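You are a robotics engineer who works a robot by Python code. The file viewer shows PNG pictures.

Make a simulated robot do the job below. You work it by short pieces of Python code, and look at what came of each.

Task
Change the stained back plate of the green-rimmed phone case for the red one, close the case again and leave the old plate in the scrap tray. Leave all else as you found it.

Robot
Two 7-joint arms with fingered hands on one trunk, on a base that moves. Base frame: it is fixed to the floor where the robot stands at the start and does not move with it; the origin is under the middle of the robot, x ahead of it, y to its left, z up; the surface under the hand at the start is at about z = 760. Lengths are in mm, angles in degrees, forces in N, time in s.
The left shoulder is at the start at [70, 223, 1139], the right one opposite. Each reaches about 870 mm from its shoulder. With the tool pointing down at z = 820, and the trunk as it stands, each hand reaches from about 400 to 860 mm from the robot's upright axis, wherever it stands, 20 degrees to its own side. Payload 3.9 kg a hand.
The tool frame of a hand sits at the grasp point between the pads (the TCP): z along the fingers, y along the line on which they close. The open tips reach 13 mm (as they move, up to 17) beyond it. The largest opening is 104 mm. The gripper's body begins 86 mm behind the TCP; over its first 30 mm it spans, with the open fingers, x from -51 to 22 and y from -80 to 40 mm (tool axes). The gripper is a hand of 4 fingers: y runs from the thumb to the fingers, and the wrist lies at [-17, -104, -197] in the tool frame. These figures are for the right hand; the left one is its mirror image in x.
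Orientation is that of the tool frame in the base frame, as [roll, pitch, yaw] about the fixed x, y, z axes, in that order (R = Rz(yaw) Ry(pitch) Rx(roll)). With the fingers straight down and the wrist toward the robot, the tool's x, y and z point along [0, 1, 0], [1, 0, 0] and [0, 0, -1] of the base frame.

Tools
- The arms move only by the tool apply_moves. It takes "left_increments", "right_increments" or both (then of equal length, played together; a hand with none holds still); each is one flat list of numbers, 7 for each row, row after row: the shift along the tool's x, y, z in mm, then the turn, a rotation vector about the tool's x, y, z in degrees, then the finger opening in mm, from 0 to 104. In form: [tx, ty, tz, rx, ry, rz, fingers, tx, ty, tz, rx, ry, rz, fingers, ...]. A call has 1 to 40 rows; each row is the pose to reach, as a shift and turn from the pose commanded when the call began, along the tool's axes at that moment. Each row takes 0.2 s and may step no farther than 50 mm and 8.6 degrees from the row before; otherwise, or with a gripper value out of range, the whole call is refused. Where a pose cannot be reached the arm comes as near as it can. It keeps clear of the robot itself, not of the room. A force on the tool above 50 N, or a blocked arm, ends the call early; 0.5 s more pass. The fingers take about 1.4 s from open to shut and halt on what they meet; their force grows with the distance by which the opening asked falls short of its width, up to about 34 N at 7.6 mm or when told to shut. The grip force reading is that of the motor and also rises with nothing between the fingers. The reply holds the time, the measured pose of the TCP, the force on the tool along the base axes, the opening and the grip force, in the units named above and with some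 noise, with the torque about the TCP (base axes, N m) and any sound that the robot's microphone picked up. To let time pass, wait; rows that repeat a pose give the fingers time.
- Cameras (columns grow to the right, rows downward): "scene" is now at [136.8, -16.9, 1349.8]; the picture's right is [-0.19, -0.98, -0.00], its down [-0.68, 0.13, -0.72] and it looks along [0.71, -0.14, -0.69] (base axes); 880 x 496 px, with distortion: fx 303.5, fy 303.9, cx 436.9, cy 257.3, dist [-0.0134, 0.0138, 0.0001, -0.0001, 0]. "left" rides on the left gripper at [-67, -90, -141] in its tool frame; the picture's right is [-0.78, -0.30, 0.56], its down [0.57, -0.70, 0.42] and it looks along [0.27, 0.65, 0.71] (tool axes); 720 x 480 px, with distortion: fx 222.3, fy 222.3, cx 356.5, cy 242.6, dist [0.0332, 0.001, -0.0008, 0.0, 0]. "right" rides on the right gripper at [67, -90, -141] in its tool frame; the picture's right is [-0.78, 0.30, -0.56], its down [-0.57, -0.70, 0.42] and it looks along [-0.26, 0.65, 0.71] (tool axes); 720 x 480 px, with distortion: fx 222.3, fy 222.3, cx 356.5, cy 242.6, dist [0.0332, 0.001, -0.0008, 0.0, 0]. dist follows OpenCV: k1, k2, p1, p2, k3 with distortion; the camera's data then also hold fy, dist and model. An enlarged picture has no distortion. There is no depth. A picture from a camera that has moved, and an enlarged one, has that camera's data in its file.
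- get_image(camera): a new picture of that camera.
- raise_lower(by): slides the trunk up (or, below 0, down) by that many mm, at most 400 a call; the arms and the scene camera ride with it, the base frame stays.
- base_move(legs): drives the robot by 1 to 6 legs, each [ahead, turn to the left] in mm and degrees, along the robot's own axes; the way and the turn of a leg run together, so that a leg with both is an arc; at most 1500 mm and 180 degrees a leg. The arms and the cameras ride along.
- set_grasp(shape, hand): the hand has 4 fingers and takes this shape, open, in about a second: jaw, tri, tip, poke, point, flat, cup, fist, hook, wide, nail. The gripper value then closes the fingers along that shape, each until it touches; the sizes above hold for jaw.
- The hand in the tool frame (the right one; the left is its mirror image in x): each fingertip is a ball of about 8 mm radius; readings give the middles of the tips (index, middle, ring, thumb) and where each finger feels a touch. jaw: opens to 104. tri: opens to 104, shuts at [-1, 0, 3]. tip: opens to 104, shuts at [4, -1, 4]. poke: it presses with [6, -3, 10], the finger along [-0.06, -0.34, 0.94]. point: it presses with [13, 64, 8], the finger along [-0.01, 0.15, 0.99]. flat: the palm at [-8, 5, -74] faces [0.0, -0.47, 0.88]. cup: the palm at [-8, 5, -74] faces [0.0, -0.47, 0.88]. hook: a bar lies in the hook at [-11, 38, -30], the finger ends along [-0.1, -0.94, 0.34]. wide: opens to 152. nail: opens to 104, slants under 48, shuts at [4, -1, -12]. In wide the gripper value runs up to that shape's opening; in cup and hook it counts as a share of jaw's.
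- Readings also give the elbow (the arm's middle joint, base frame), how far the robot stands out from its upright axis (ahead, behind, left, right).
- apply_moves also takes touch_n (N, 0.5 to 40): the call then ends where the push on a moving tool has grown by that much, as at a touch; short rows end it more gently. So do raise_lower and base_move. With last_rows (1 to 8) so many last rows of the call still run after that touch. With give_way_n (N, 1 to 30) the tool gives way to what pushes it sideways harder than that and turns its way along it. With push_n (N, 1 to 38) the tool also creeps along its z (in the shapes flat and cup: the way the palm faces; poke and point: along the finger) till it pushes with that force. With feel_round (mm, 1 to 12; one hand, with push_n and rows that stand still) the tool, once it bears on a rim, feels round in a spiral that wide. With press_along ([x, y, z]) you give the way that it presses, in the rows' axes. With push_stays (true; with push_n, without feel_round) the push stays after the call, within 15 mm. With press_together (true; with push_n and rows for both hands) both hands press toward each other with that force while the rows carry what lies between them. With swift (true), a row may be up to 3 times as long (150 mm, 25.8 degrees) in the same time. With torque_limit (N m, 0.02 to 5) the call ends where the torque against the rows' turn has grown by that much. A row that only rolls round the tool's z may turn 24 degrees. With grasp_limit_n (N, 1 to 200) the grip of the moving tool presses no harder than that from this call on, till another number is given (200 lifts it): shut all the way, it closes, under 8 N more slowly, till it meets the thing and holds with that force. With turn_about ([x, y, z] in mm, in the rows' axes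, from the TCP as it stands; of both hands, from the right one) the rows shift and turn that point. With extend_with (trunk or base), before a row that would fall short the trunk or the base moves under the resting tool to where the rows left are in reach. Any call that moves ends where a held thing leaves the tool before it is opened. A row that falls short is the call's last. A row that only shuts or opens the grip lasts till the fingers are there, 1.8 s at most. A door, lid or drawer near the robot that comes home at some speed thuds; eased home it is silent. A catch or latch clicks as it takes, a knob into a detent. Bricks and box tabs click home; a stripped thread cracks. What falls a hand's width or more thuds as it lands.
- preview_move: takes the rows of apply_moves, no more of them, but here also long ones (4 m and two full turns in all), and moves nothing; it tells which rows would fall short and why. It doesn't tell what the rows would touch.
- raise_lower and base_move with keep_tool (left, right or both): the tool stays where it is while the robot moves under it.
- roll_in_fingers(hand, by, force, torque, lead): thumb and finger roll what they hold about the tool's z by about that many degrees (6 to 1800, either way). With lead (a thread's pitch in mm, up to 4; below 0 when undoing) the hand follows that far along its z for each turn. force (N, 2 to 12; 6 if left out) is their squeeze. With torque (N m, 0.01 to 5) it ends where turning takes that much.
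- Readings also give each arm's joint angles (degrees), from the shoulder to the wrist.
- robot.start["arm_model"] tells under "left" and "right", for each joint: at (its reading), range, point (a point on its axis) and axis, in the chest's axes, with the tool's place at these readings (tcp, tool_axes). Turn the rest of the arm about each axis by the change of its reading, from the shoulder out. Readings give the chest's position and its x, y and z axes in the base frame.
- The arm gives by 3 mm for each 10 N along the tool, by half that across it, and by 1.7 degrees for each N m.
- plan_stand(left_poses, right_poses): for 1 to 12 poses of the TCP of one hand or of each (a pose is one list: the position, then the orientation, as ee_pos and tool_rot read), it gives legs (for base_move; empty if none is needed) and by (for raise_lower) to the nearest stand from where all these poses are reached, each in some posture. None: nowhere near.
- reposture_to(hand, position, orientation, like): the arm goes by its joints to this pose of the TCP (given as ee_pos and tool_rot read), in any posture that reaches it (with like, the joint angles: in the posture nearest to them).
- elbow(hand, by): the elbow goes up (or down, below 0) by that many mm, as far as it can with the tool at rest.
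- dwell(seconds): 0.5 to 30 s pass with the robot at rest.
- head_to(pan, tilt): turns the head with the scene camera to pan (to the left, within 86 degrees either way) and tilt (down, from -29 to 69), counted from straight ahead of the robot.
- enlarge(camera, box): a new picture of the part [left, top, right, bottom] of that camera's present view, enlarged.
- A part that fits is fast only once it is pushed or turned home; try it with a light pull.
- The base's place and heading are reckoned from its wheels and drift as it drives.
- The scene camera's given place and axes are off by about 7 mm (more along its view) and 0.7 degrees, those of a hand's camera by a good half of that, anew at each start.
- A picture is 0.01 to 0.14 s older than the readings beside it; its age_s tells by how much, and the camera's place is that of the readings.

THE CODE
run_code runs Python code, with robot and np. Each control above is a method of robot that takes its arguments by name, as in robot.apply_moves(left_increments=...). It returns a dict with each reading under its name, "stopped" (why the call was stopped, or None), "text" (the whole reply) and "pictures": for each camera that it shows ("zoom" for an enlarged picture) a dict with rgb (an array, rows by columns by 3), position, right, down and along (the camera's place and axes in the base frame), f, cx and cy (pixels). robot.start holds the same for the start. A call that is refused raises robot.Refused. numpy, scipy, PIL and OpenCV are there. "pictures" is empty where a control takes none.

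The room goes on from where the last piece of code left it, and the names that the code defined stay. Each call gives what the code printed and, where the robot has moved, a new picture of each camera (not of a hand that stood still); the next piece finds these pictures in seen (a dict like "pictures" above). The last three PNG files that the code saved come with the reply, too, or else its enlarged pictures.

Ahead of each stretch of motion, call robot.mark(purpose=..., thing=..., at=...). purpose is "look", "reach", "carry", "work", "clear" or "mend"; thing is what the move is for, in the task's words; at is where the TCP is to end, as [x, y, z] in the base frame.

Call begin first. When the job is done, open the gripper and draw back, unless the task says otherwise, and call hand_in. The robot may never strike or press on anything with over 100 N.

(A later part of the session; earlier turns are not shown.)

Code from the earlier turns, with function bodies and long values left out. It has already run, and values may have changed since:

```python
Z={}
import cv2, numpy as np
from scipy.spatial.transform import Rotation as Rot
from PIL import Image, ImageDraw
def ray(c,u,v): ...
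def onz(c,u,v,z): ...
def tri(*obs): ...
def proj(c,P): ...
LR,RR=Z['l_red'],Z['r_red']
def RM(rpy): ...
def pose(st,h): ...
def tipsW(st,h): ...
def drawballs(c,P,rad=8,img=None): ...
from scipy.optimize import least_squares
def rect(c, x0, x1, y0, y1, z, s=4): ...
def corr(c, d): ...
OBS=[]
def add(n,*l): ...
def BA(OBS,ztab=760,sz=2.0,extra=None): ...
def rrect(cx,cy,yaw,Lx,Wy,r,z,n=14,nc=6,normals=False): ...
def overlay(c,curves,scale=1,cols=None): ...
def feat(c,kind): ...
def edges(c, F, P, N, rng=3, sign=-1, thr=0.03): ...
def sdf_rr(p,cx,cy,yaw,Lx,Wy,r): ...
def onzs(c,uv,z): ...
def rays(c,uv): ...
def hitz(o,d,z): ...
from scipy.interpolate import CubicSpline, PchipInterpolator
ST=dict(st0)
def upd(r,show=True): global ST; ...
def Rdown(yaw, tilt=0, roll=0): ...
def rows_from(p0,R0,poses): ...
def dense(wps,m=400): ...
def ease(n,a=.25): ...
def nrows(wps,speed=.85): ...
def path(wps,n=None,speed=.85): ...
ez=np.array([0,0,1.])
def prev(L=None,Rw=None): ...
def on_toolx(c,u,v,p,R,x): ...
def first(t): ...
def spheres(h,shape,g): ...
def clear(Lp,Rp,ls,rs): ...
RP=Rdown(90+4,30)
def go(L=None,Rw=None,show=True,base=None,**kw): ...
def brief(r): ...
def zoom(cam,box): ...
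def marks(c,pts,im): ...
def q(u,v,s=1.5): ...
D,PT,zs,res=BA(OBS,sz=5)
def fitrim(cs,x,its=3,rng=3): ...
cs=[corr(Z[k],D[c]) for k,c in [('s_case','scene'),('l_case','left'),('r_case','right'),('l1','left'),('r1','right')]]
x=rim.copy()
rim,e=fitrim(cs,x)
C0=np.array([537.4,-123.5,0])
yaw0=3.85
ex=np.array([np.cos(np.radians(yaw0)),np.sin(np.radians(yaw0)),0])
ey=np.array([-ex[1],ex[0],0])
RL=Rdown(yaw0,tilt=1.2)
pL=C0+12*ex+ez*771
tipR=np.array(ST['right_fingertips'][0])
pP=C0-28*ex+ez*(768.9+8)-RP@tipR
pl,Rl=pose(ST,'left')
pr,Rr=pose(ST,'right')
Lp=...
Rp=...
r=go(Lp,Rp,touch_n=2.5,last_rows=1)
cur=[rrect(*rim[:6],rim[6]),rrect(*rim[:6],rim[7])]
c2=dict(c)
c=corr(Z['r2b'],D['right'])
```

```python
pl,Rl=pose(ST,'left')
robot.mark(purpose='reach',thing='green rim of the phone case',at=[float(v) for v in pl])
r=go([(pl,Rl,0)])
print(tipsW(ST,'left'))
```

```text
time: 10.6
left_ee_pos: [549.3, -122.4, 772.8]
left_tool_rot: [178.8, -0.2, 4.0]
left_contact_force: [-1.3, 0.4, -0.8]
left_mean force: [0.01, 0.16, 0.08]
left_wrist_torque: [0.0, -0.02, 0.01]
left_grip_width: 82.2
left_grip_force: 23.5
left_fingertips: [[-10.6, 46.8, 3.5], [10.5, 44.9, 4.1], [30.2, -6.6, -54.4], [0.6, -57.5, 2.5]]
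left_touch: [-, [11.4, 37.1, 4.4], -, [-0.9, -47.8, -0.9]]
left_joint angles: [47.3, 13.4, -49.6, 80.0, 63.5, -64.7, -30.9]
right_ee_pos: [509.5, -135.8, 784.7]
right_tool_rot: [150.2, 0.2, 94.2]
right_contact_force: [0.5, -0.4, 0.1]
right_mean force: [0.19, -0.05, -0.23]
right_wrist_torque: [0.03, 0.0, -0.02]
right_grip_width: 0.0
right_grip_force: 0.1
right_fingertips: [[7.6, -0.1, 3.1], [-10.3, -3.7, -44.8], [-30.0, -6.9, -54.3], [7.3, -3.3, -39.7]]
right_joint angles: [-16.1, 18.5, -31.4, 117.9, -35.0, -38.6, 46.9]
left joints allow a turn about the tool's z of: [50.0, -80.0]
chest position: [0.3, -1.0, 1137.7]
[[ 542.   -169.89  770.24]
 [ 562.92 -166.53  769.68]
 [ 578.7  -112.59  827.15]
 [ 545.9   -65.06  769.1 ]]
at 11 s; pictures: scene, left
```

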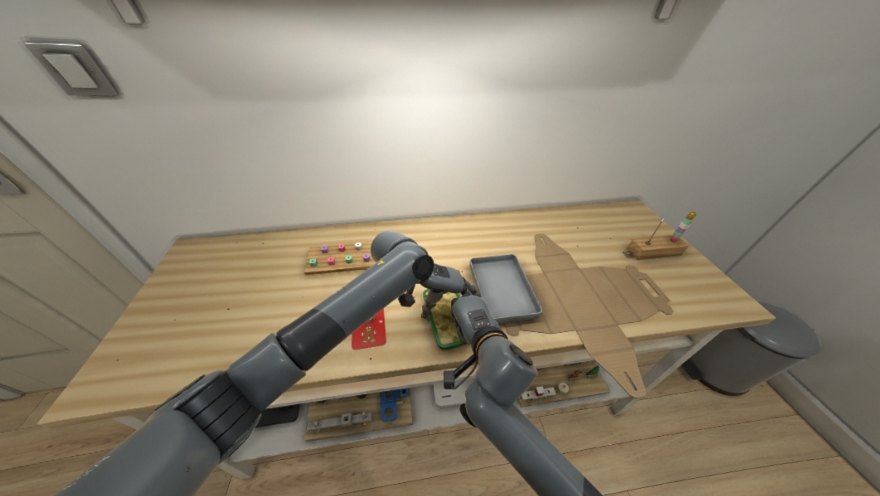

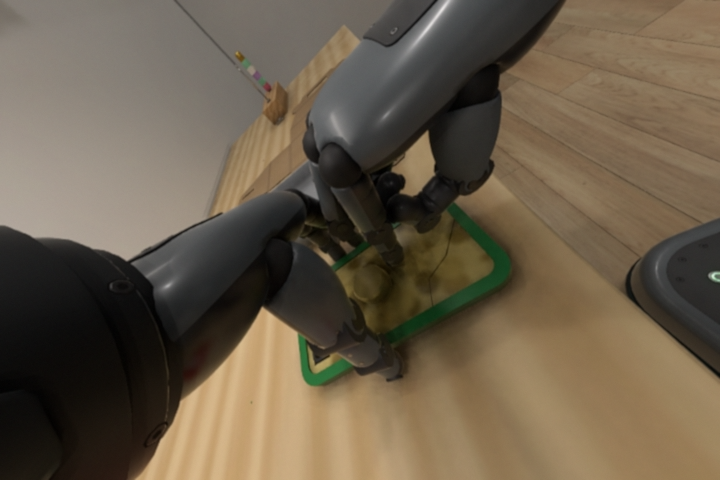

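```python
st3=dict(ST)
Z['r3']=zoom('right',[225,205,405,395]);Z['l3']=zoom('left',[285,195,525,400]);Z['l3b']=zoom('left',[290,200,400,290])
def bright(c,g=.6):
    c2=dict(c);c2['rgb']=np.clip((c['rgb']/255.)**g*255,0,255).astype(np.uint8);return c2
def fitrimpose(cs,x,free=(0,1,2),its=4,rng=3):
    x=np.array(x,float);free=list(free)
    for it in range(its):
        data=[];din=[]
        for c in cs:
            F=feat(c,'green')
            P,N=rrect(*x[:6],x[6],normals=True);far=np.einsum('ij,ij->i',N,P-c['position'])/np.linalg.norm(P-c['position'],axis=1)
            e=edges(c,F,P[far>.1],N[far>.1],rng)
            if e: data.append((6,*rays(c,[q[1] for q in e])))
            P,N=rrect(*x[:6],x[7],normals=True)
            e=edges(c,F,P[far<-.3],N[far<-.3],rng,thr=.02)
            if e: data.append((7,*rays(c,[q[1] for q in e])))
            P,N=rrect(*x[:3],*x[8:11],x[6],normals=True);far=np.einsum('ij,ij->i',N,P-c['position'])/np.linalg.norm(P-c['position'],axis=1)
            e=edges(c,F,P[far<-.05],N[far<-.05],rng,sign=1)
            if e: din.append(rays(c,[q[1] for q in e]))
        def f(v):
            y=x.copy();y[free]=v
            return np.concatenate([sdf_rr(hitz(o,d,y[k]),*y[:6]) for k,o,d in data]+[sdf_rr(hitz(o,d,y[6]),*y[:3],*y[8:11]) for o,d in din])
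        s=least_squares(f,x[free],loss='soft_l1',f_scale=.2);x[free]=s.x
    return x,np.median(np.abs(s.fun))
for k,cam in [('l2','left'),('r2b','right')]: print(k,fitrimpose([corr(Z[k],D[cam])],rim))
x=rim.copy();x[1]+=5
for k,cam in [('l3','left'),('r3','right')]: print(k,fitrimpose([corr(Z[k],D[cam])],x))
rim3,_=fitrimpose([corr(Z['l3'],D['left']),corr(Z['r3'],D['right'])],x)
cur=[rrect(*rim3[:6],rim3[6]),rrect(*rim3[:6],rim3[7])]
overlay(bright(corr(Z['r3'],D['right'])),cur).save('a.png')
overlay(bright(corr(Z['l3'],D['left'])),cur).save('b.png')
Image.fromarray(bright(Z['l3b'],.5)['rgb']).save('c.png')
```

```text
l2 (array([ 538.12, -124.07,    3.76,  166.32,   86.54,   16.17,  770.59,  760.94,  150.75,   71.1 ,    8.33]), np.float64(0.09800348427343764))
r2b (array([ 536.41, -123.67,    3.83,  166.32,   86.54,   16.17,  770.59,  760.94,  150.75,   71.1 ,    8.33]), np.float64(0.10688842415347821))
l3 (array([ 536.21, -125.14,    3.67,  166.32,   86.54,   16.17,  770.59,  760.94,  150.75,   71.1 ,    8.33]), np.float64(0.29324639737101066))
r3 (array([ 536.57, -122.1 ,    3.86,  166.32,   86.54,   16.17,  770.59,  760.94,  150.75,   71.1 ,    8.33]), np.float64(0.11021064516140733))
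at 11 s; pictures: a.png, b.png, c.png
```

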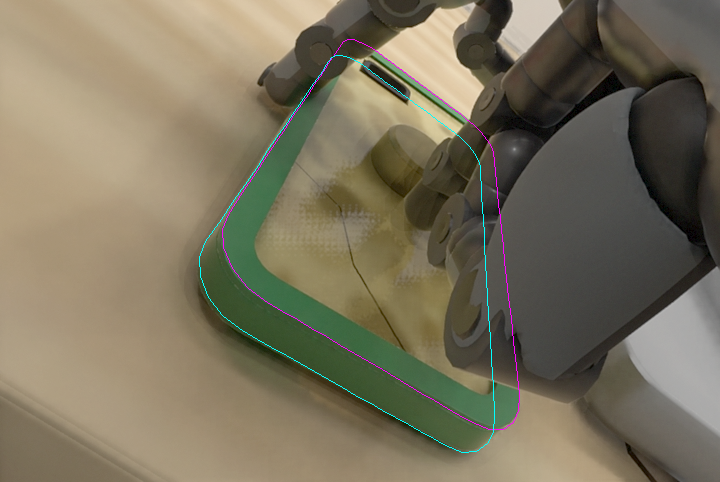

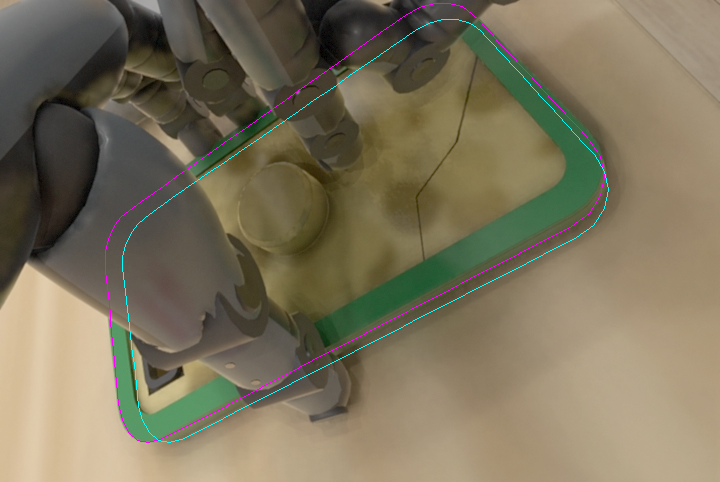

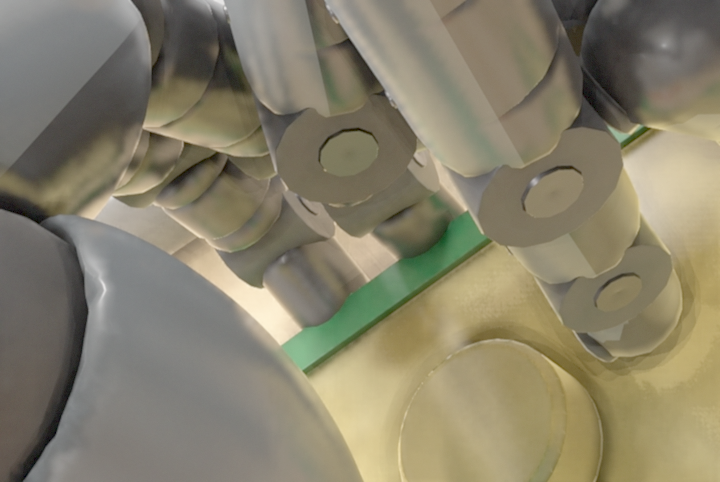

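```python
pr,Rr=pose(ST,'right')
tgt=pr+3*ey-3*ez
robot.mark(purpose='work',thing='stained back plate, held down so that the case stays on the table',at=[float(v) for v in pr+3*ey-5*ez])
Rp=[(pr+2*ey-1.5*ez,Rr,0)]+[(tgt,Rr,0)]*6
r=go(None,Rp,push_n=24,push_stays=True,press_along=[float(v) for v in Rr.T@(-ez)])
print(r['stopped']);print(tipsW(ST,'left'),tipsW(ST,'right')[0])
```

```text
time: 12.7
left_ee_pos: [548.5, -123.6, 774.5]
left_tool_rot: [179.1, -0.2, 4.0]
left_contact_force: [3.7, -0.7, 0.0]
left_mean force: [3.35, 0.17, 0.09]
left_wrist_torque: [0.09, 0.03, 0.03]
left_grip_width: 82.4
left_grip_force: 34.4
left_fingertips: [[-10.8, 44.6, 3.6], [10.5, 44.9, 4.1], [30.7, -4.4, -64.2], [0.9, -51.3, 3.2]]
left_touch: [[-10.9, 40.1, 4.1], [11.7, 40.9, 4.2], -, [1.0, -45.7, 1.1]]
left_joint angles: [47.4, 13.4, -49.7, 79.7, 63.3, -64.6, -30.9]
right_ee_pos: [510.0, -132.9, 780.2]
right_tool_rot: [148.8, -0.1, 94.1]
right_contact_force: [-3.7, -4.7, 24.8]
right_mean force: [-3.77, -4.87, 21.82]
right_still pressing with: 24
right_wrist_torque: [0.2, -0.16, 0.02]
right_grip_width: 0.0
right_grip_force: 0.0
right_fingertips: [[6.9, 1.0, 3.9], [-10.3, -3.7, -44.8], [-30.0, -6.9, -54.3], [7.3, -3.3, -39.7]]
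right_touch: [[10.3, 3.0, 10.6], -, -, -]
right_joint angles: [-17.2, 16.8, -30.9, 115.9, -38.1, -35.1, 48.6]
right joints allow a turn about the tool's z of: [20.0, -120.0]
chest position: [-1.9, 0.5, 1138.0]
None
[[ 540.85 -168.89  771.56]
 [ 562.12 -167.72  771.14]
 [ 578.52 -116.08  838.73]
 [ 545.84  -72.42  770.5 ]] [ 512.37 -125.81  777.39]
at 13 s; pictures: scene, right
```

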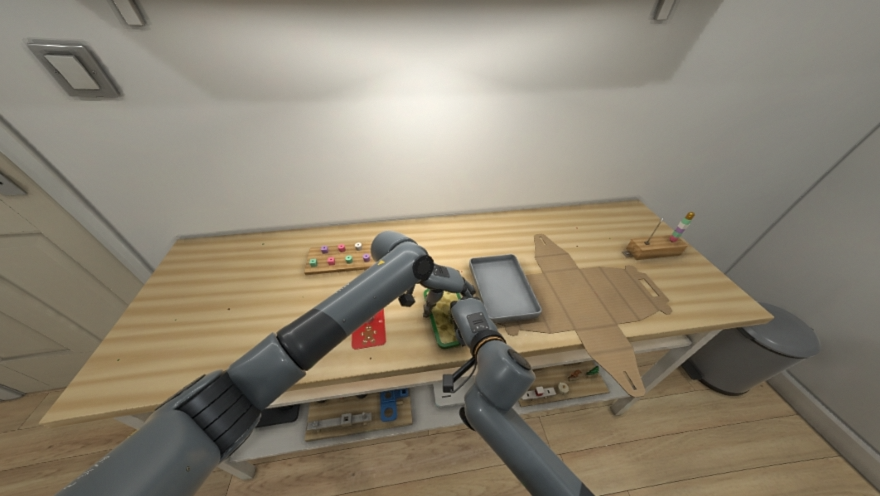

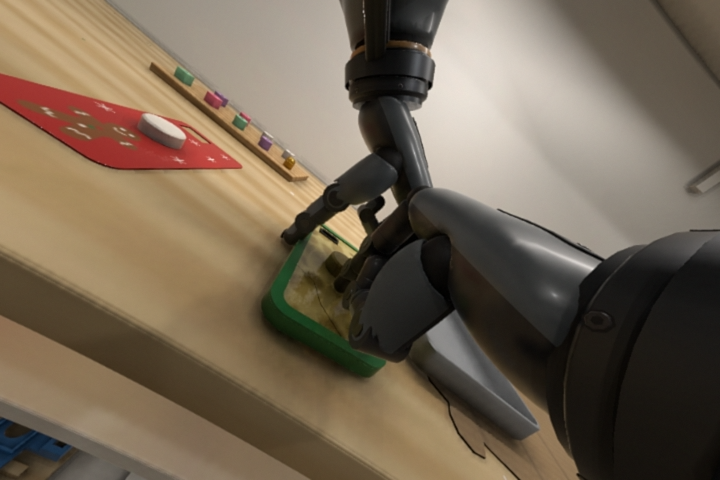

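```python
st4=dict(ST)
Z['r4']=zoom('right',[225,205,405,395]);Z['l4']=zoom('left',[285,195,525,400]);Z['r4b']=zoom('right',[255,200,375,280])
for k,cam in [('l4','left'),('r4','right')]: print(k,fitrimpose([corr(Z[k],D[cam])],rim3))
print(fitrimpose([corr(Z['l4'],D['left']),corr(Z['r4'],D['right'])],rim3,free=(0,1,2,6,7)))
print(fitrimpose([corr(Z['l2'],D['left']),corr(Z['r2b'],D['right'])],rim3,free=(0,1,2,6,7)))
Image.fromarray(bright(Z['r4'])['rgb']).save('a.png');Image.fromarray(bright(Z['l4'])['rgb']).save('b.png');Image.fromarray(bright(Z['r4b'])['rgb']).save('c.png')
```

```text
l4 (array([ 537.77, -122.32,    3.59,  166.32,   86.54,   16.17,  770.59,  760.94,  150.75,   71.1 ,    8.33]), np.float64(0.1983486306887876))
r4 (array([ 539.41, -123.13,    3.52,  166.32,   86.54,   16.17,  770.59,  760.94,  150.75,   71.1 ,    8.33]), np.float64(0.2800566546763754))
(array([ 538.58, -123.15,    3.73,  166.32,   86.54,   16.17,  769.67,  761.33,  150.75,   71.1 ,    8.33]), np.float64(0.5953837243253979))
(array([ 537.78, -124.2 ,    3.72,  166.32,   86.54,   16.17,  769.9 ,  759.55,  150.75,   71.1 ,    8.33]), np.float64(0.30215353860891625))
at 13 s; pictures: a.png, b.png, c.png
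```

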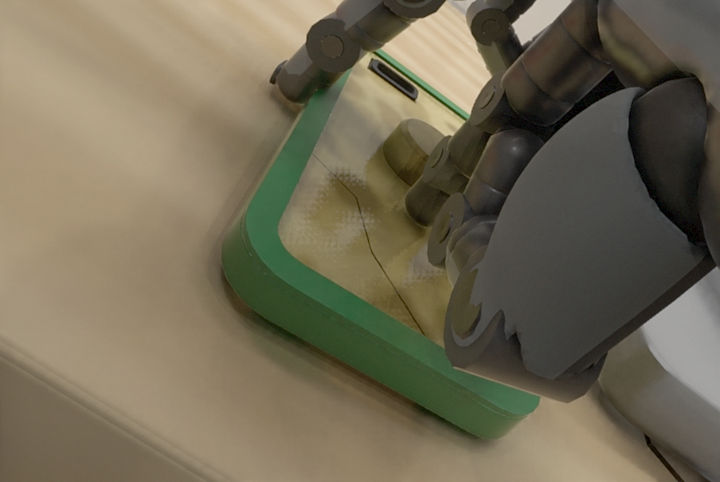

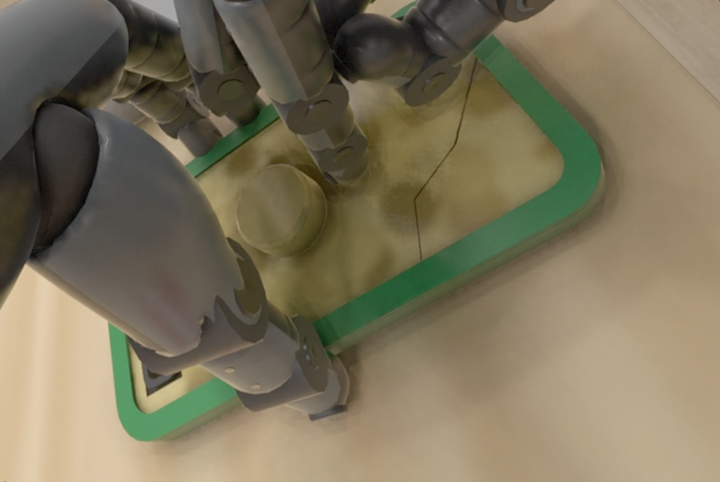

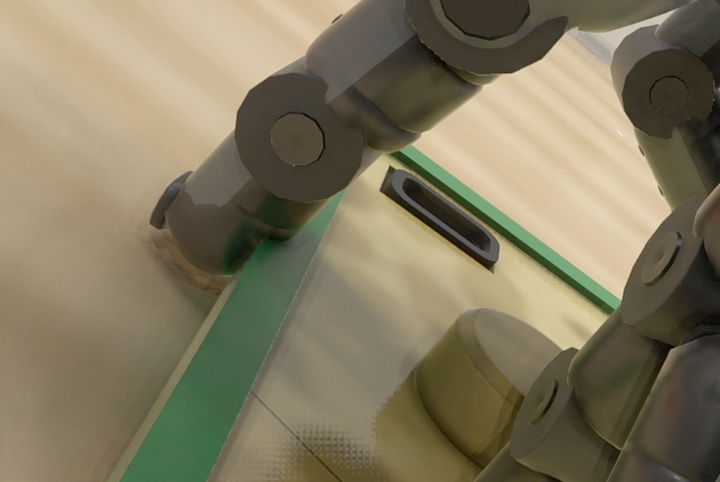

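```python
pl,Rl=pose(ST,'left');grasp0=(pl.copy(),Rl.copy())
robot.mark(purpose='work',thing='green rim, pulled off the case',at=[float(v) for v in pl+10*ez])
r=go([(pl+dz*ez,Rl,0) for dz in (1,2.5,4,5.5,7,8.5,10)],touch_n=20)
print(r['stopped']);print(tipsW(ST,'left'),tipsW(ST,'right')[0])
Z['r5']=zoom('right',[225,205,405,395]);Z['l5']=zoom('left',[285,195,525,400])
Image.fromarray(bright(Z['r5'])['rgb']).save('a.png');Image.fromarray(bright(Z['l5'])['rgb']).save('b.png')
```

```text
time: 15.3
left_ee_pos: [548.9, -123.1, 782.9]
left_tool_rot: [178.8, -0.2, 4.0]
left_contact_force: [-0.5, 0.6, 0.1]
left_wrist_torque: [-0.01, -0.03, 0.01]
left_grip_width: 82.0
left_grip_force: 34.3
left_fingertips: [[-10.8, 44.6, 3.6], [10.5, 44.9, 4.1], [29.5, -3.9, -63.8], [-1.0, -51.9, 3.0]]
left_touch: [[-10.9, 40.2, 4.4], [10.9, 40.6, 3.9], -, [-1.3, -45.7, 1.5]]
left_joint angles: [47.9, 13.6, -49.1, 80.4, 63.8, -65.4, -30.5]
right_ee_pos: [510.5, -132.5, 780.2]
right_tool_rot: [148.8, 0.0, 94.1]
right_contact_force: [-0.1, -5.5, 23.5]
right_still pressing with: 24
right_wrist_torque: [0.26, -0.14, -0.06]
right_grip_width: 0.0
right_grip_force: 0.1
right_fingertips: [[7.8, 1.2, 2.6], [-10.3, -3.7, -44.8], [-30.0, -6.9, -54.3], [7.3, -3.3, -39.7]]
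right_touch: [[10.4, 2.0, 11.2], -, -, -]
right_joint angles: [-17.1, 16.8, -30.9, 115.9, -38.1, -35.2, 48.6]
left joints allow a turn about the tool's z of: [50.0, -100.0]
chest position: [-2.0, 0.7, 1138.0]
heard: pop
None
[[ 541.25 -168.41  780.2 ]
 [ 562.52 -167.23  779.78]
 [ 577.74 -115.84  846.71]
 [ 544.3   -71.47  778.81]] [ 512.31 -124.55  778.6 ]
at 15 s; pictures: scene, left, a.png, b.png
```

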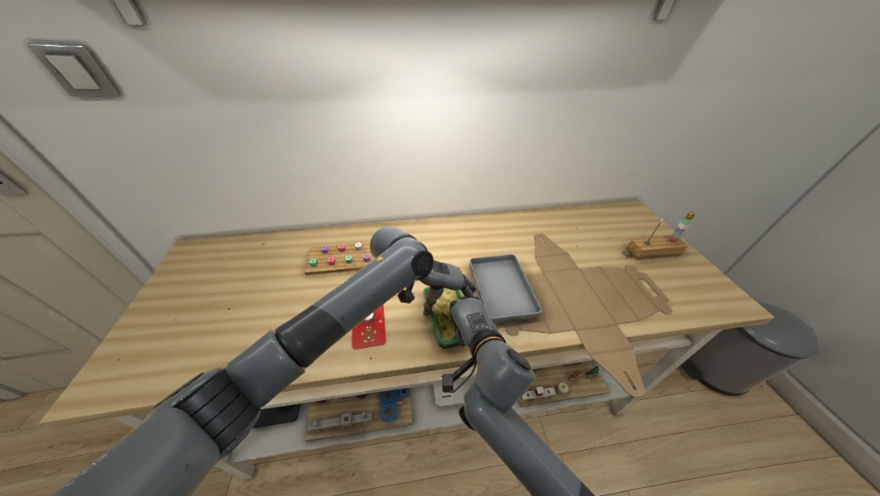

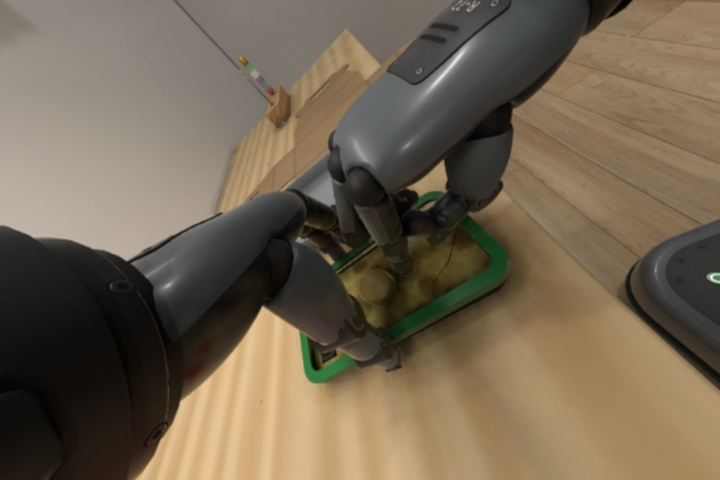

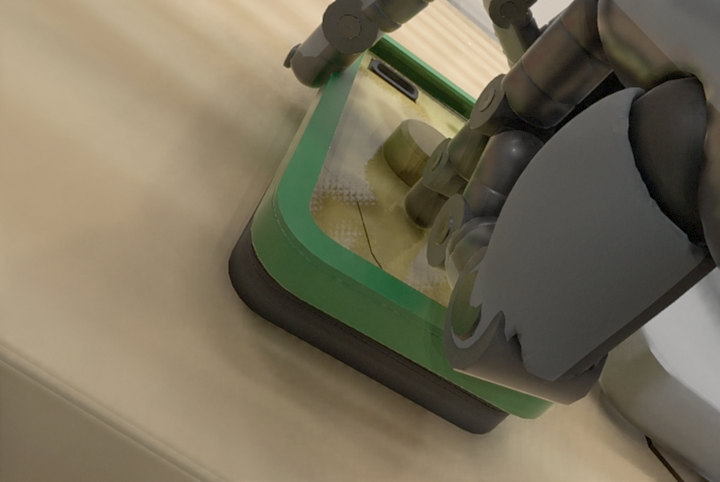

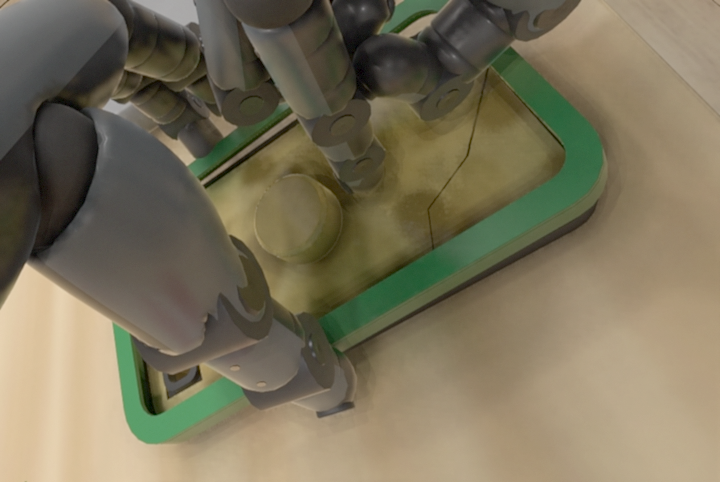

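```python
st5=dict(ST)
pl,Rl=pose(ST,'left');pr,Rr=pose(ST,'right')
prc=pr+6*Rr[:,2]+np.array([-1,.8,-1.]);
waitL=np.array([540,262,850.]);RW=Rdown(18,1.2)
K0=np.array([537.5,-122.5,0]);RK=Rdown(94)
def sched(keys,n):
    # keys: (row, pos, R, grip) -> smooth rows 1..n
    t=np.array([k[0] for k in keys],float);P=np.array([k[1] for k in keys],float);Rs=Rot.from_matrix([k[2] for k in keys]);G=[k[3] for k in keys]
    RV=(Rs[0].inv()*Rs).as_rotvec();tt=np.r_[t[0]-1,t,t[-1]+1];pad=lambda A: np.vstack([A[:1],A,A[-1:]])
    u=np.minimum(np.arange(1,n+1),t[-1]);Pp=PchipInterpolator(tt,pad(P))(u);Rr_=Rs[0]*Rot.from_rotvec(PchipInterpolator(tt,pad(RV))(u))
    return [(Pp[i],Rr_[i].as_matrix(),float(np.interp(u[i],t,G))) for i in range(n)]
def steps(p0,R0,Pth):
    P=np.array([p0]+[x[0] for x in Pth]);Rs=Rot.from_matrix([R0]+[x[1] for x in Pth])
    return np.linalg.norm(np.diff(P,axis=0),axis=1).max().round(1),np.degrees((Rs[:-1].inv()*Rs[1:]).magnitude()).max().round(1)
n=18
Rp=sched([(0,prc,RP,0),(2,pr+[0,-.5,8],RP,0),(5,pr+[-14,-8,55],RP,0),(9,pr+[-18,-10,72],Rdown(94,24),0),(17,K0+[-6,0,850],RK,0)],n)
Lp=sched([(0,pl,Rl,0),(2,pl,Rl,0),(5,pl+[1,0,22],Rl,0),(7,pl+[8,35,36],Rl,0),(18,waitL,RW,0)],n)
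print(steps(pl,Rl,Lp),steps(prc,RP,Rp),clear([(p,R,85) for p,R,g in Lp],Rp,'tri','poke'))
print([round(r_[0][2]-l_[0][2]) for l_,r_ in zip(Lp,Rp)])
print(prev(Lp,Rp))
```

```text
(np.float64(43.4), np.float64(1.9)) (np.float64(20.2), np.float64(4.1)) [ 10.48  12.45  14.96  15.39  18.48  23.84  32.24  36.8   54.77  81.7  114.19 149.93 186.22 215.31 233.72 250.73 263.96 269.46]
[-4, 5, 16, 26, 30, 29, 28, 28, 25, 20, 16, 13, 9, 6, 3, 1, 0, 0]
every row is in reach
left fingertips at the last pose, as now bent (base frame): [[544.0, 215.0, 847.0], [565.0, 222.0, 847.0], [568.0, 276.0, 914.0], [524.0, 311.0, 846.0]]
right fingertips at the last pose, as now bent (base frame): [[533.0, -114.0, 830.0], [530.0, -132.0, 878.0], [529.0, -152.0, 888.0], [530.0, -114.0, 873.0]]
at 15 s; pictures: scene
```

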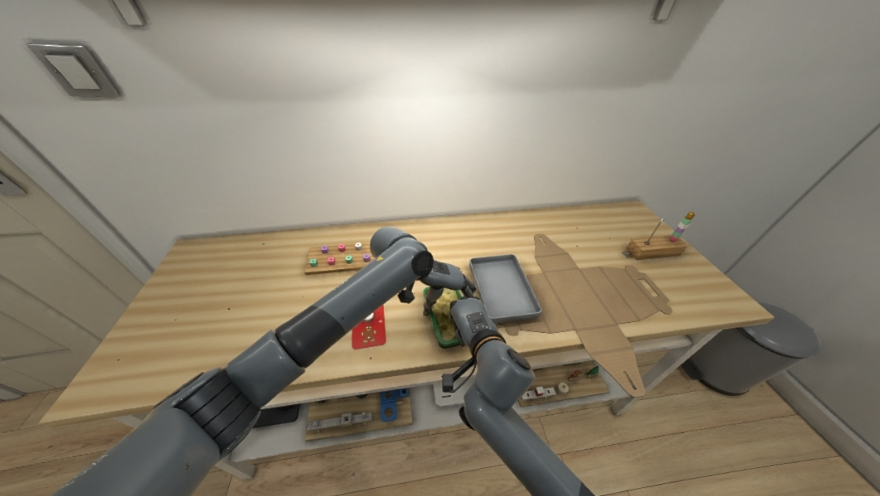

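```python
import re,ast
def cmd_tips(h,row):
    t=robot.preview_move(**{h+'_increments':row})['text']
    return np.array(ast.literal_eval(re.search(h+r' fingertips at the last pose.*?: (\[\[.*\]\])',t).group(1)))
def cmd_pose(h):
    # commanded pose from previews (fingertips are rounded to 1 mm: average over small shifts)
    g=0 if ST[h+'_grip_width']<90 else 104
    T=np.array(ST[h+'_fingertips']);A=[];B=[]
    rs=np.random.RandomState(0)
    for k in range(8):
        d=rs.uniform(-25,25,3)*[1,1,0]+[0,0,-rs.uniform(0,40)];A.append(T+d);B.append(cmd_tips(h,[*map(float,d),0,0,0,g]))
    A=np.vstack(A);B=np.vstack(B)
    R=Rot.align_vectors(B-B.mean(0),A-A.mean(0))[0].as_matrix();return B.mean(0)-R@A.mean(0),R
pc,Rc=cmd_pose('right');print(pc,Rot.from_matrix(Rc).as_euler('xyz',degrees=True),pr)
```

```text
[ 508.99 -132.57  763.64] [151.03   0.09  93.51] [ 510.5 -132.5  780.2]
at 15 s; pictures: scene
```

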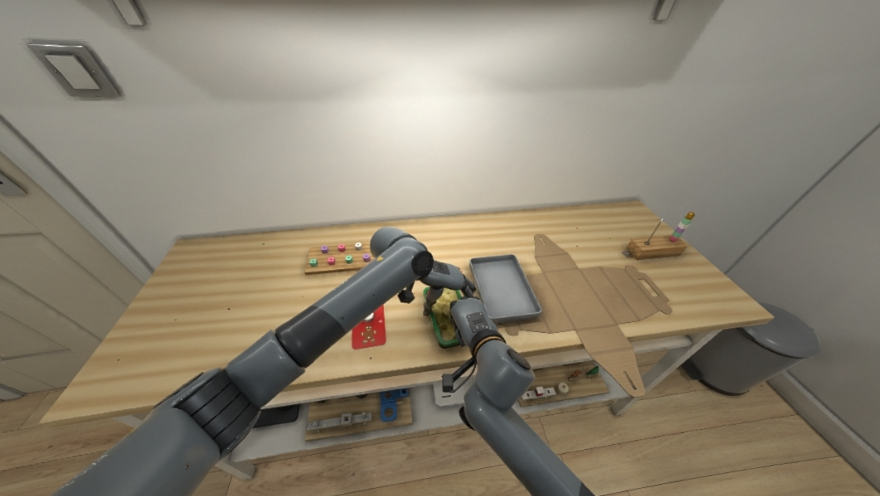

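```python
n=19
Rp=sched([(0,pc,RP,0),(2,pc+[0,-.5,18],RP,0),(3,pc+[-1,-1,30],RP,0),(6,pr+[-14,-8,55],RP,0),(10,pr+[-18,-10,72],Rdown(94,24),0),(18,K0+[-6,0,845],RK,0)],n)
Lp=sched([(0,pl,Rl,0),(3,pl,Rl,0),(6,pl+[1,0,22],Rl,0),(8,pl+[8,35,36],Rl,0),(19,waitL,RW,0)],n)
print(steps(pl,Rl,Lp),steps(pc,RP,Rp),clear([(p,R,85) for p,R,g in Lp],Rp,'tri','poke'))
robot.mark(purpose='carry',thing='green rim, lifted off and held aside (right hand clears the case)',at=[float(v) for v in waitL])
r=go(Lp,Rp,base={'right':(pc,RP)});print(r['stopped'])
```

```text
(np.float64(43.4), np.float64(1.9)) (np.float64(16.7), np.float64(4.1)) [ 14.05  13.71  15.75  13.6   15.4   18.48  23.83  32.22  36.78  54.77  81.66 114.11 149.86 185.69 214.08 232.26 249.15 262.37 267.91]
time: 17.0
left_ee_pos: [553.0, -123.7, 797.4]
left_tool_rot: [178.9, -0.1, 4.0]
left_contact_force: [-1.0, -0.2, 0.4]
left_wrist_torque: [-0.02, 0.01, 0.02]
left_grip_width: 10.8
left_grip_force: 34.4
left_fingertips: [[-7.9, 9.8, 2.6], [11.1, -0.8, -2.8], [29.5, -3.9, -63.8], [-2.4, 3.6, -4.8]]
left_joint angles: [48.7, 14.1, -48.2, 81.9, 64.2, -67.1, -29.3]
right_ee_pos: [499.3, -137.9, 827.7]
right_tool_rot: [150.3, 0.4, 94.2]
right_contact_force: [-0.4, -0.2, 0.1]
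right_wrist_torque: [0.03, 0.0, -0.01]
right_grip_width: 0.0
right_grip_force: 0.1
right_fingertips: [[6.9, -0.3, 3.2], [-10.3, -3.7, -44.8], [-30.0, -6.9, -54.3], [7.3, -3.3, -39.7]]
right_joint angles: [-16.1, 20.6, -31.8, 126.6, -30.4, -45.7, 42.4]
left joints allow a turn about the tool's z of: [50.0, -80.0]
right joints allow a turn about the tool's z of: [30.0, -190.0]
chest position: [0.9, -0.1, 1139.1]
stopped in row 7 (left hand): the held thing left the tool; the commanded pose is now the measured one
stopped in row 7 (left hand): the held thing left the tool; the commanded pose is now the measured one
at 17 s; pictures: scene, right, left
```

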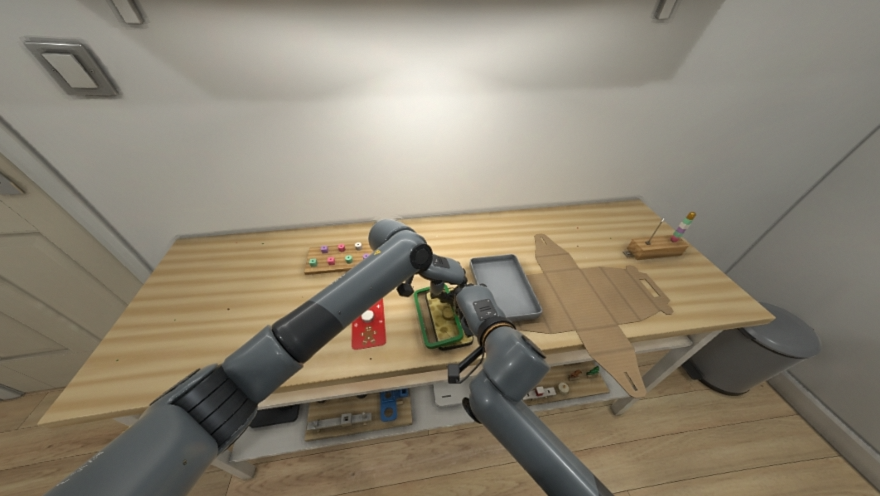

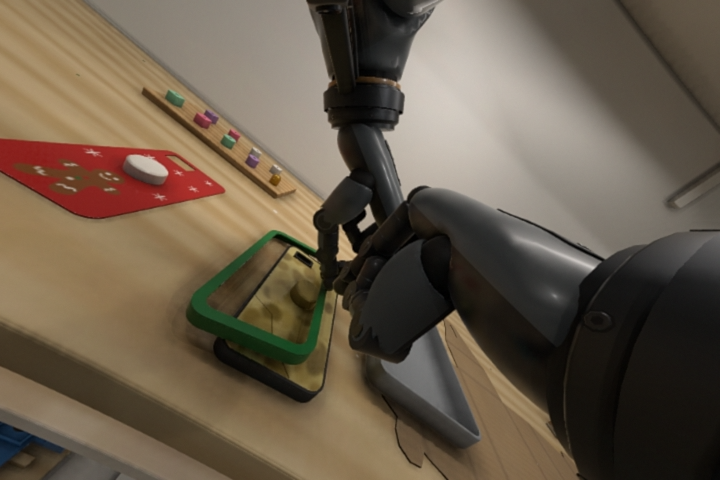

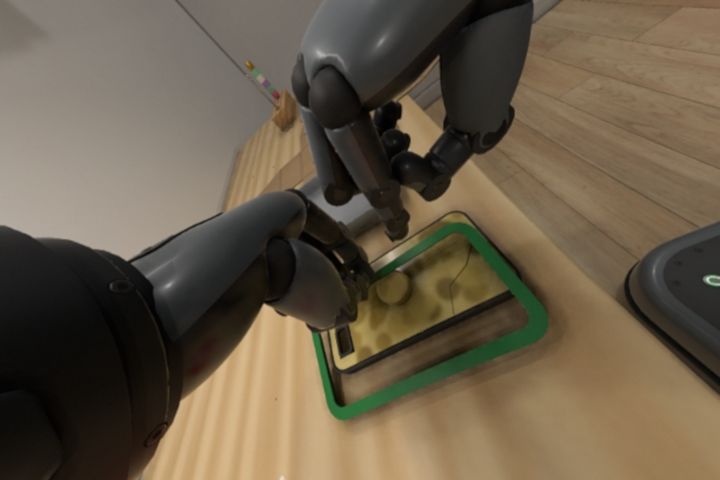

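```python
st6=dict(ST)
Z['r6']=zoom('right',[160,215,400,410]);Z['l6']=zoom('left',[290,195,570,430]);Z['s6']=zoom('scene',[385,270,510,360]);Z['r6b']=zoom('right',[260,225,380,305])
Image.fromarray(np.vstack([bright(Z['r6'])['rgb'],bright(Z['r6b'])['rgb']])).save('a.png');Image.fromarray(bright(Z['l6'])['rgb']).save('b.png');Image.fromarray(bright(Z['s6'],.8)['rgb']).save('c.png')
print(tipsW(ST,'left'))
```

```text
[[ 545.81 -134.07  794.97]
 [ 564.01 -122.07  800.2 ]
 [ 581.96 -116.54  861.16]
 [ 550.84 -127.37  802.26]]
at 17 s; pictures: a.png, b.png, c.png
```

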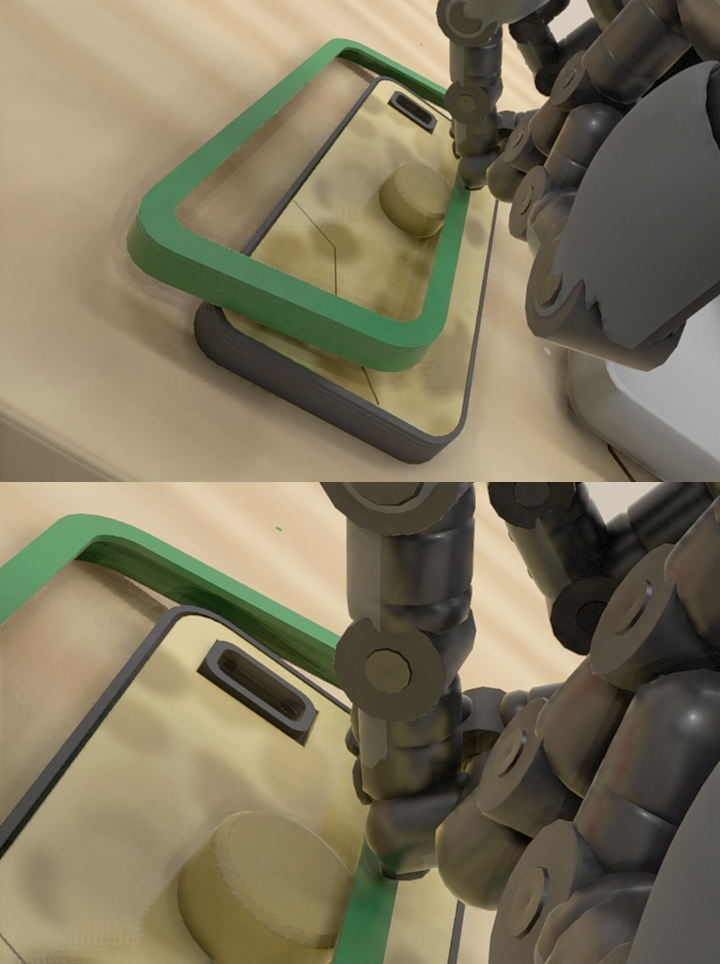

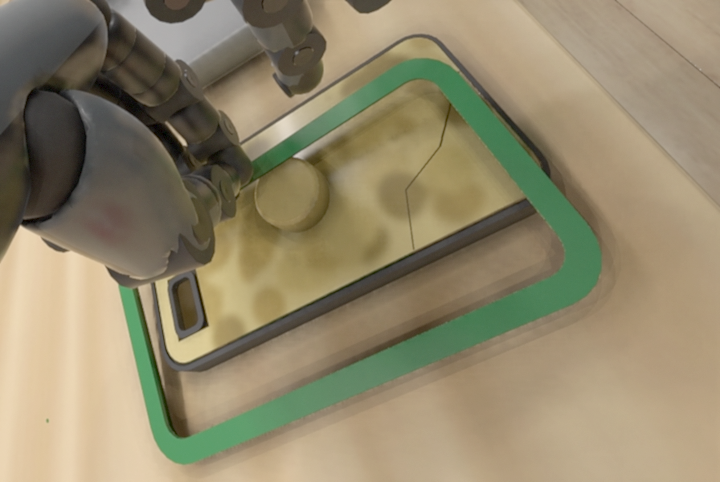

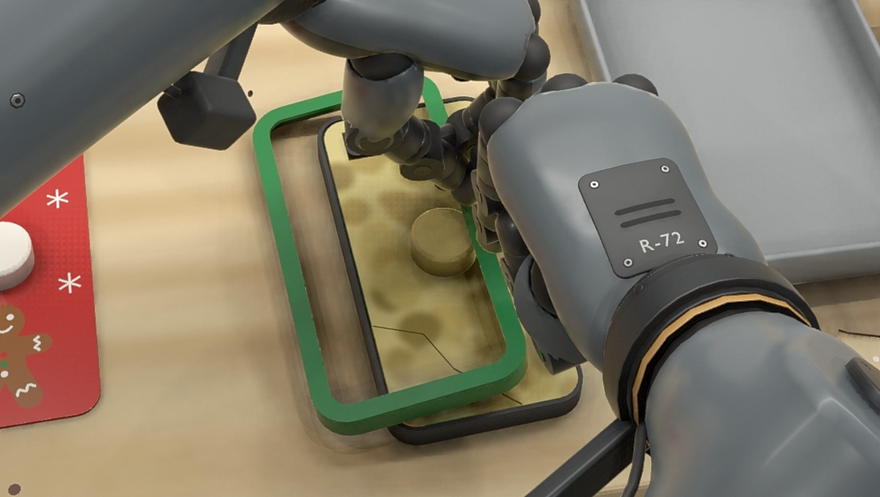

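```python
def T6(x): return np.array(x[:3]),Rot.from_euler('xyz',x[3:6],degrees=True).as_matrix()
def fit6(cs,x0,curves,kind,free=range(6),rngs=(4,3,2,1.5),thr=.03,prior=None,ret=False):
    # curves: list of (Lx,Wy,r,z,sign,side) in body frame; side: +1 edges facing away, -1 facing the camera, 0 all
    x=np.array(x0,float);free=list(free);Fs=[feat(c,kind) for c in cs]
    for rng in rngs:
        p,R=T6(x);data=[]
        for c,F in zip(cs,Fs):
            for cv in curves:
                Lx,Wy,rr,z,sign,side=cv[:6];off=cv[6] if len(cv)>6 else (0,0)
                P,N=rrect(off[0],off[1],0,Lx,Wy,rr,z,n=20 if Lx>50 else 5,nc=6 if rr>1 else 1,normals=True);P=p+P@R.T;N=N@R.T
                far=np.einsum('ij,ij->i',N,P-c['position'])/np.linalg.norm(P-c['position'],axis=1)
                m=far>.08 if side>0 else far<-.15 if side<0 else far>-2
                e=edges(c,F,P[m],N[m],rng,sign=sign,thr=thr)
                if e: data.append(((off[0],off[1],0,Lx,Wy,rr),z,*rays(c,[q_[1] for q_ in e])))
        def f(v):
            y=x.copy();y[free]=v;p,R=T6(y)
            r=[sdf_rr(hitz(R.T@(o-p),d@R,z),*sh) for sh,z,o,d in data]
            if prior is not None: r.append((y-x0)/np.array(prior)*.2)
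            return np.concatenate(r)
        s=least_squares(f,x[free],loss='soft_l1',f_scale=.2);x[free]=s.x
    return x,round(float(np.median(np.abs(s.fun))),2),len(s.fun)
RIMC=[(166.3,86.5,16.2,0,-1,1),(166.3,86.5,16.2,-9.6,-1,-1),(150.75,71.1,8.3,0,1,-1)]
def curves6(x,cv):
    p,R=T6(x);return [p+rrect(*(k[6] if len(k)>6 else (0,0)),0,*k[:4])@R.T for k in cv]
cs=[corr(Z['r6'],D['right']),corr(Z['l6'],D['left']),corr(Z['s6'],D['scene'])]
print('near-left inner',tri((cs[0],176,212),(cs[1],562,258),(cs[2],331,403)))
print('near-right inner',tri((cs[0],415,320),(cs[1],418,79),(cs[2],503,360)))
print('far-left inner',tri((cs[0],340,51),(cs[1],181,437),(cs[2],273,128)))
```

```text
near-left inner (array([465.32, -63.93, 778.92]), [1.4, 1.4, 2.7])
near-right inner (array([ 467.84, -130.27,  787.07]), [1.5, 1.0, 2.3])
far-left inner (array([611.43, -59.09, 765.34]), [1.7, 1.2, 1.9])
at 17 s; pictures: none, as the robot has not moved
```

```python
x6,e,n_=fit6(cs,[539.5,-94.5,776,-7,5,2],RIMC,'green',rngs=(5,4,3,2,1.5));print(x6,e,n_)
p,R=T6(x6)
for n,v in [('nl',(-83,43)),('nr',(-83,-43)),('fl',(83,43)),('fr',(83,-43)),('ml',(0,43)),('mr',(0,-43))]: print(n,p+R@[*v,0],p+R@[*v,-9.6])
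ims=[overlay(bright(c),curves6(x6,RIMC)) for c in cs]
ims[0].save('a.png');ims[1].save('b.png')
ims=[rect(bright(c),440,640,-175,-40,769,3.3) for c in cs];Image.fromarray(np.hstack(ims)).save('c.png')
```

```text
[541.33 -95.7  775.87  -8.24   3.89   2.  ] 0.3 231
nl [456.68 -56.07 775.35] [456.08 -57.47 765.87]
nr [ 460.47 -141.1   787.65] [ 459.88 -142.5   778.17]
fl [622.19 -50.3  764.09] [621.6  -51.7  754.61]
fr [ 625.99 -135.34  776.39] [ 625.4  -136.73  766.91]
ml [539.43 -53.19 769.72] [538.84 -54.58 760.24]
mr [ 543.23 -138.22  782.02] [ 542.64 -139.62  772.54]
at 17 s; pictures: a.png, b.png, c.png
```

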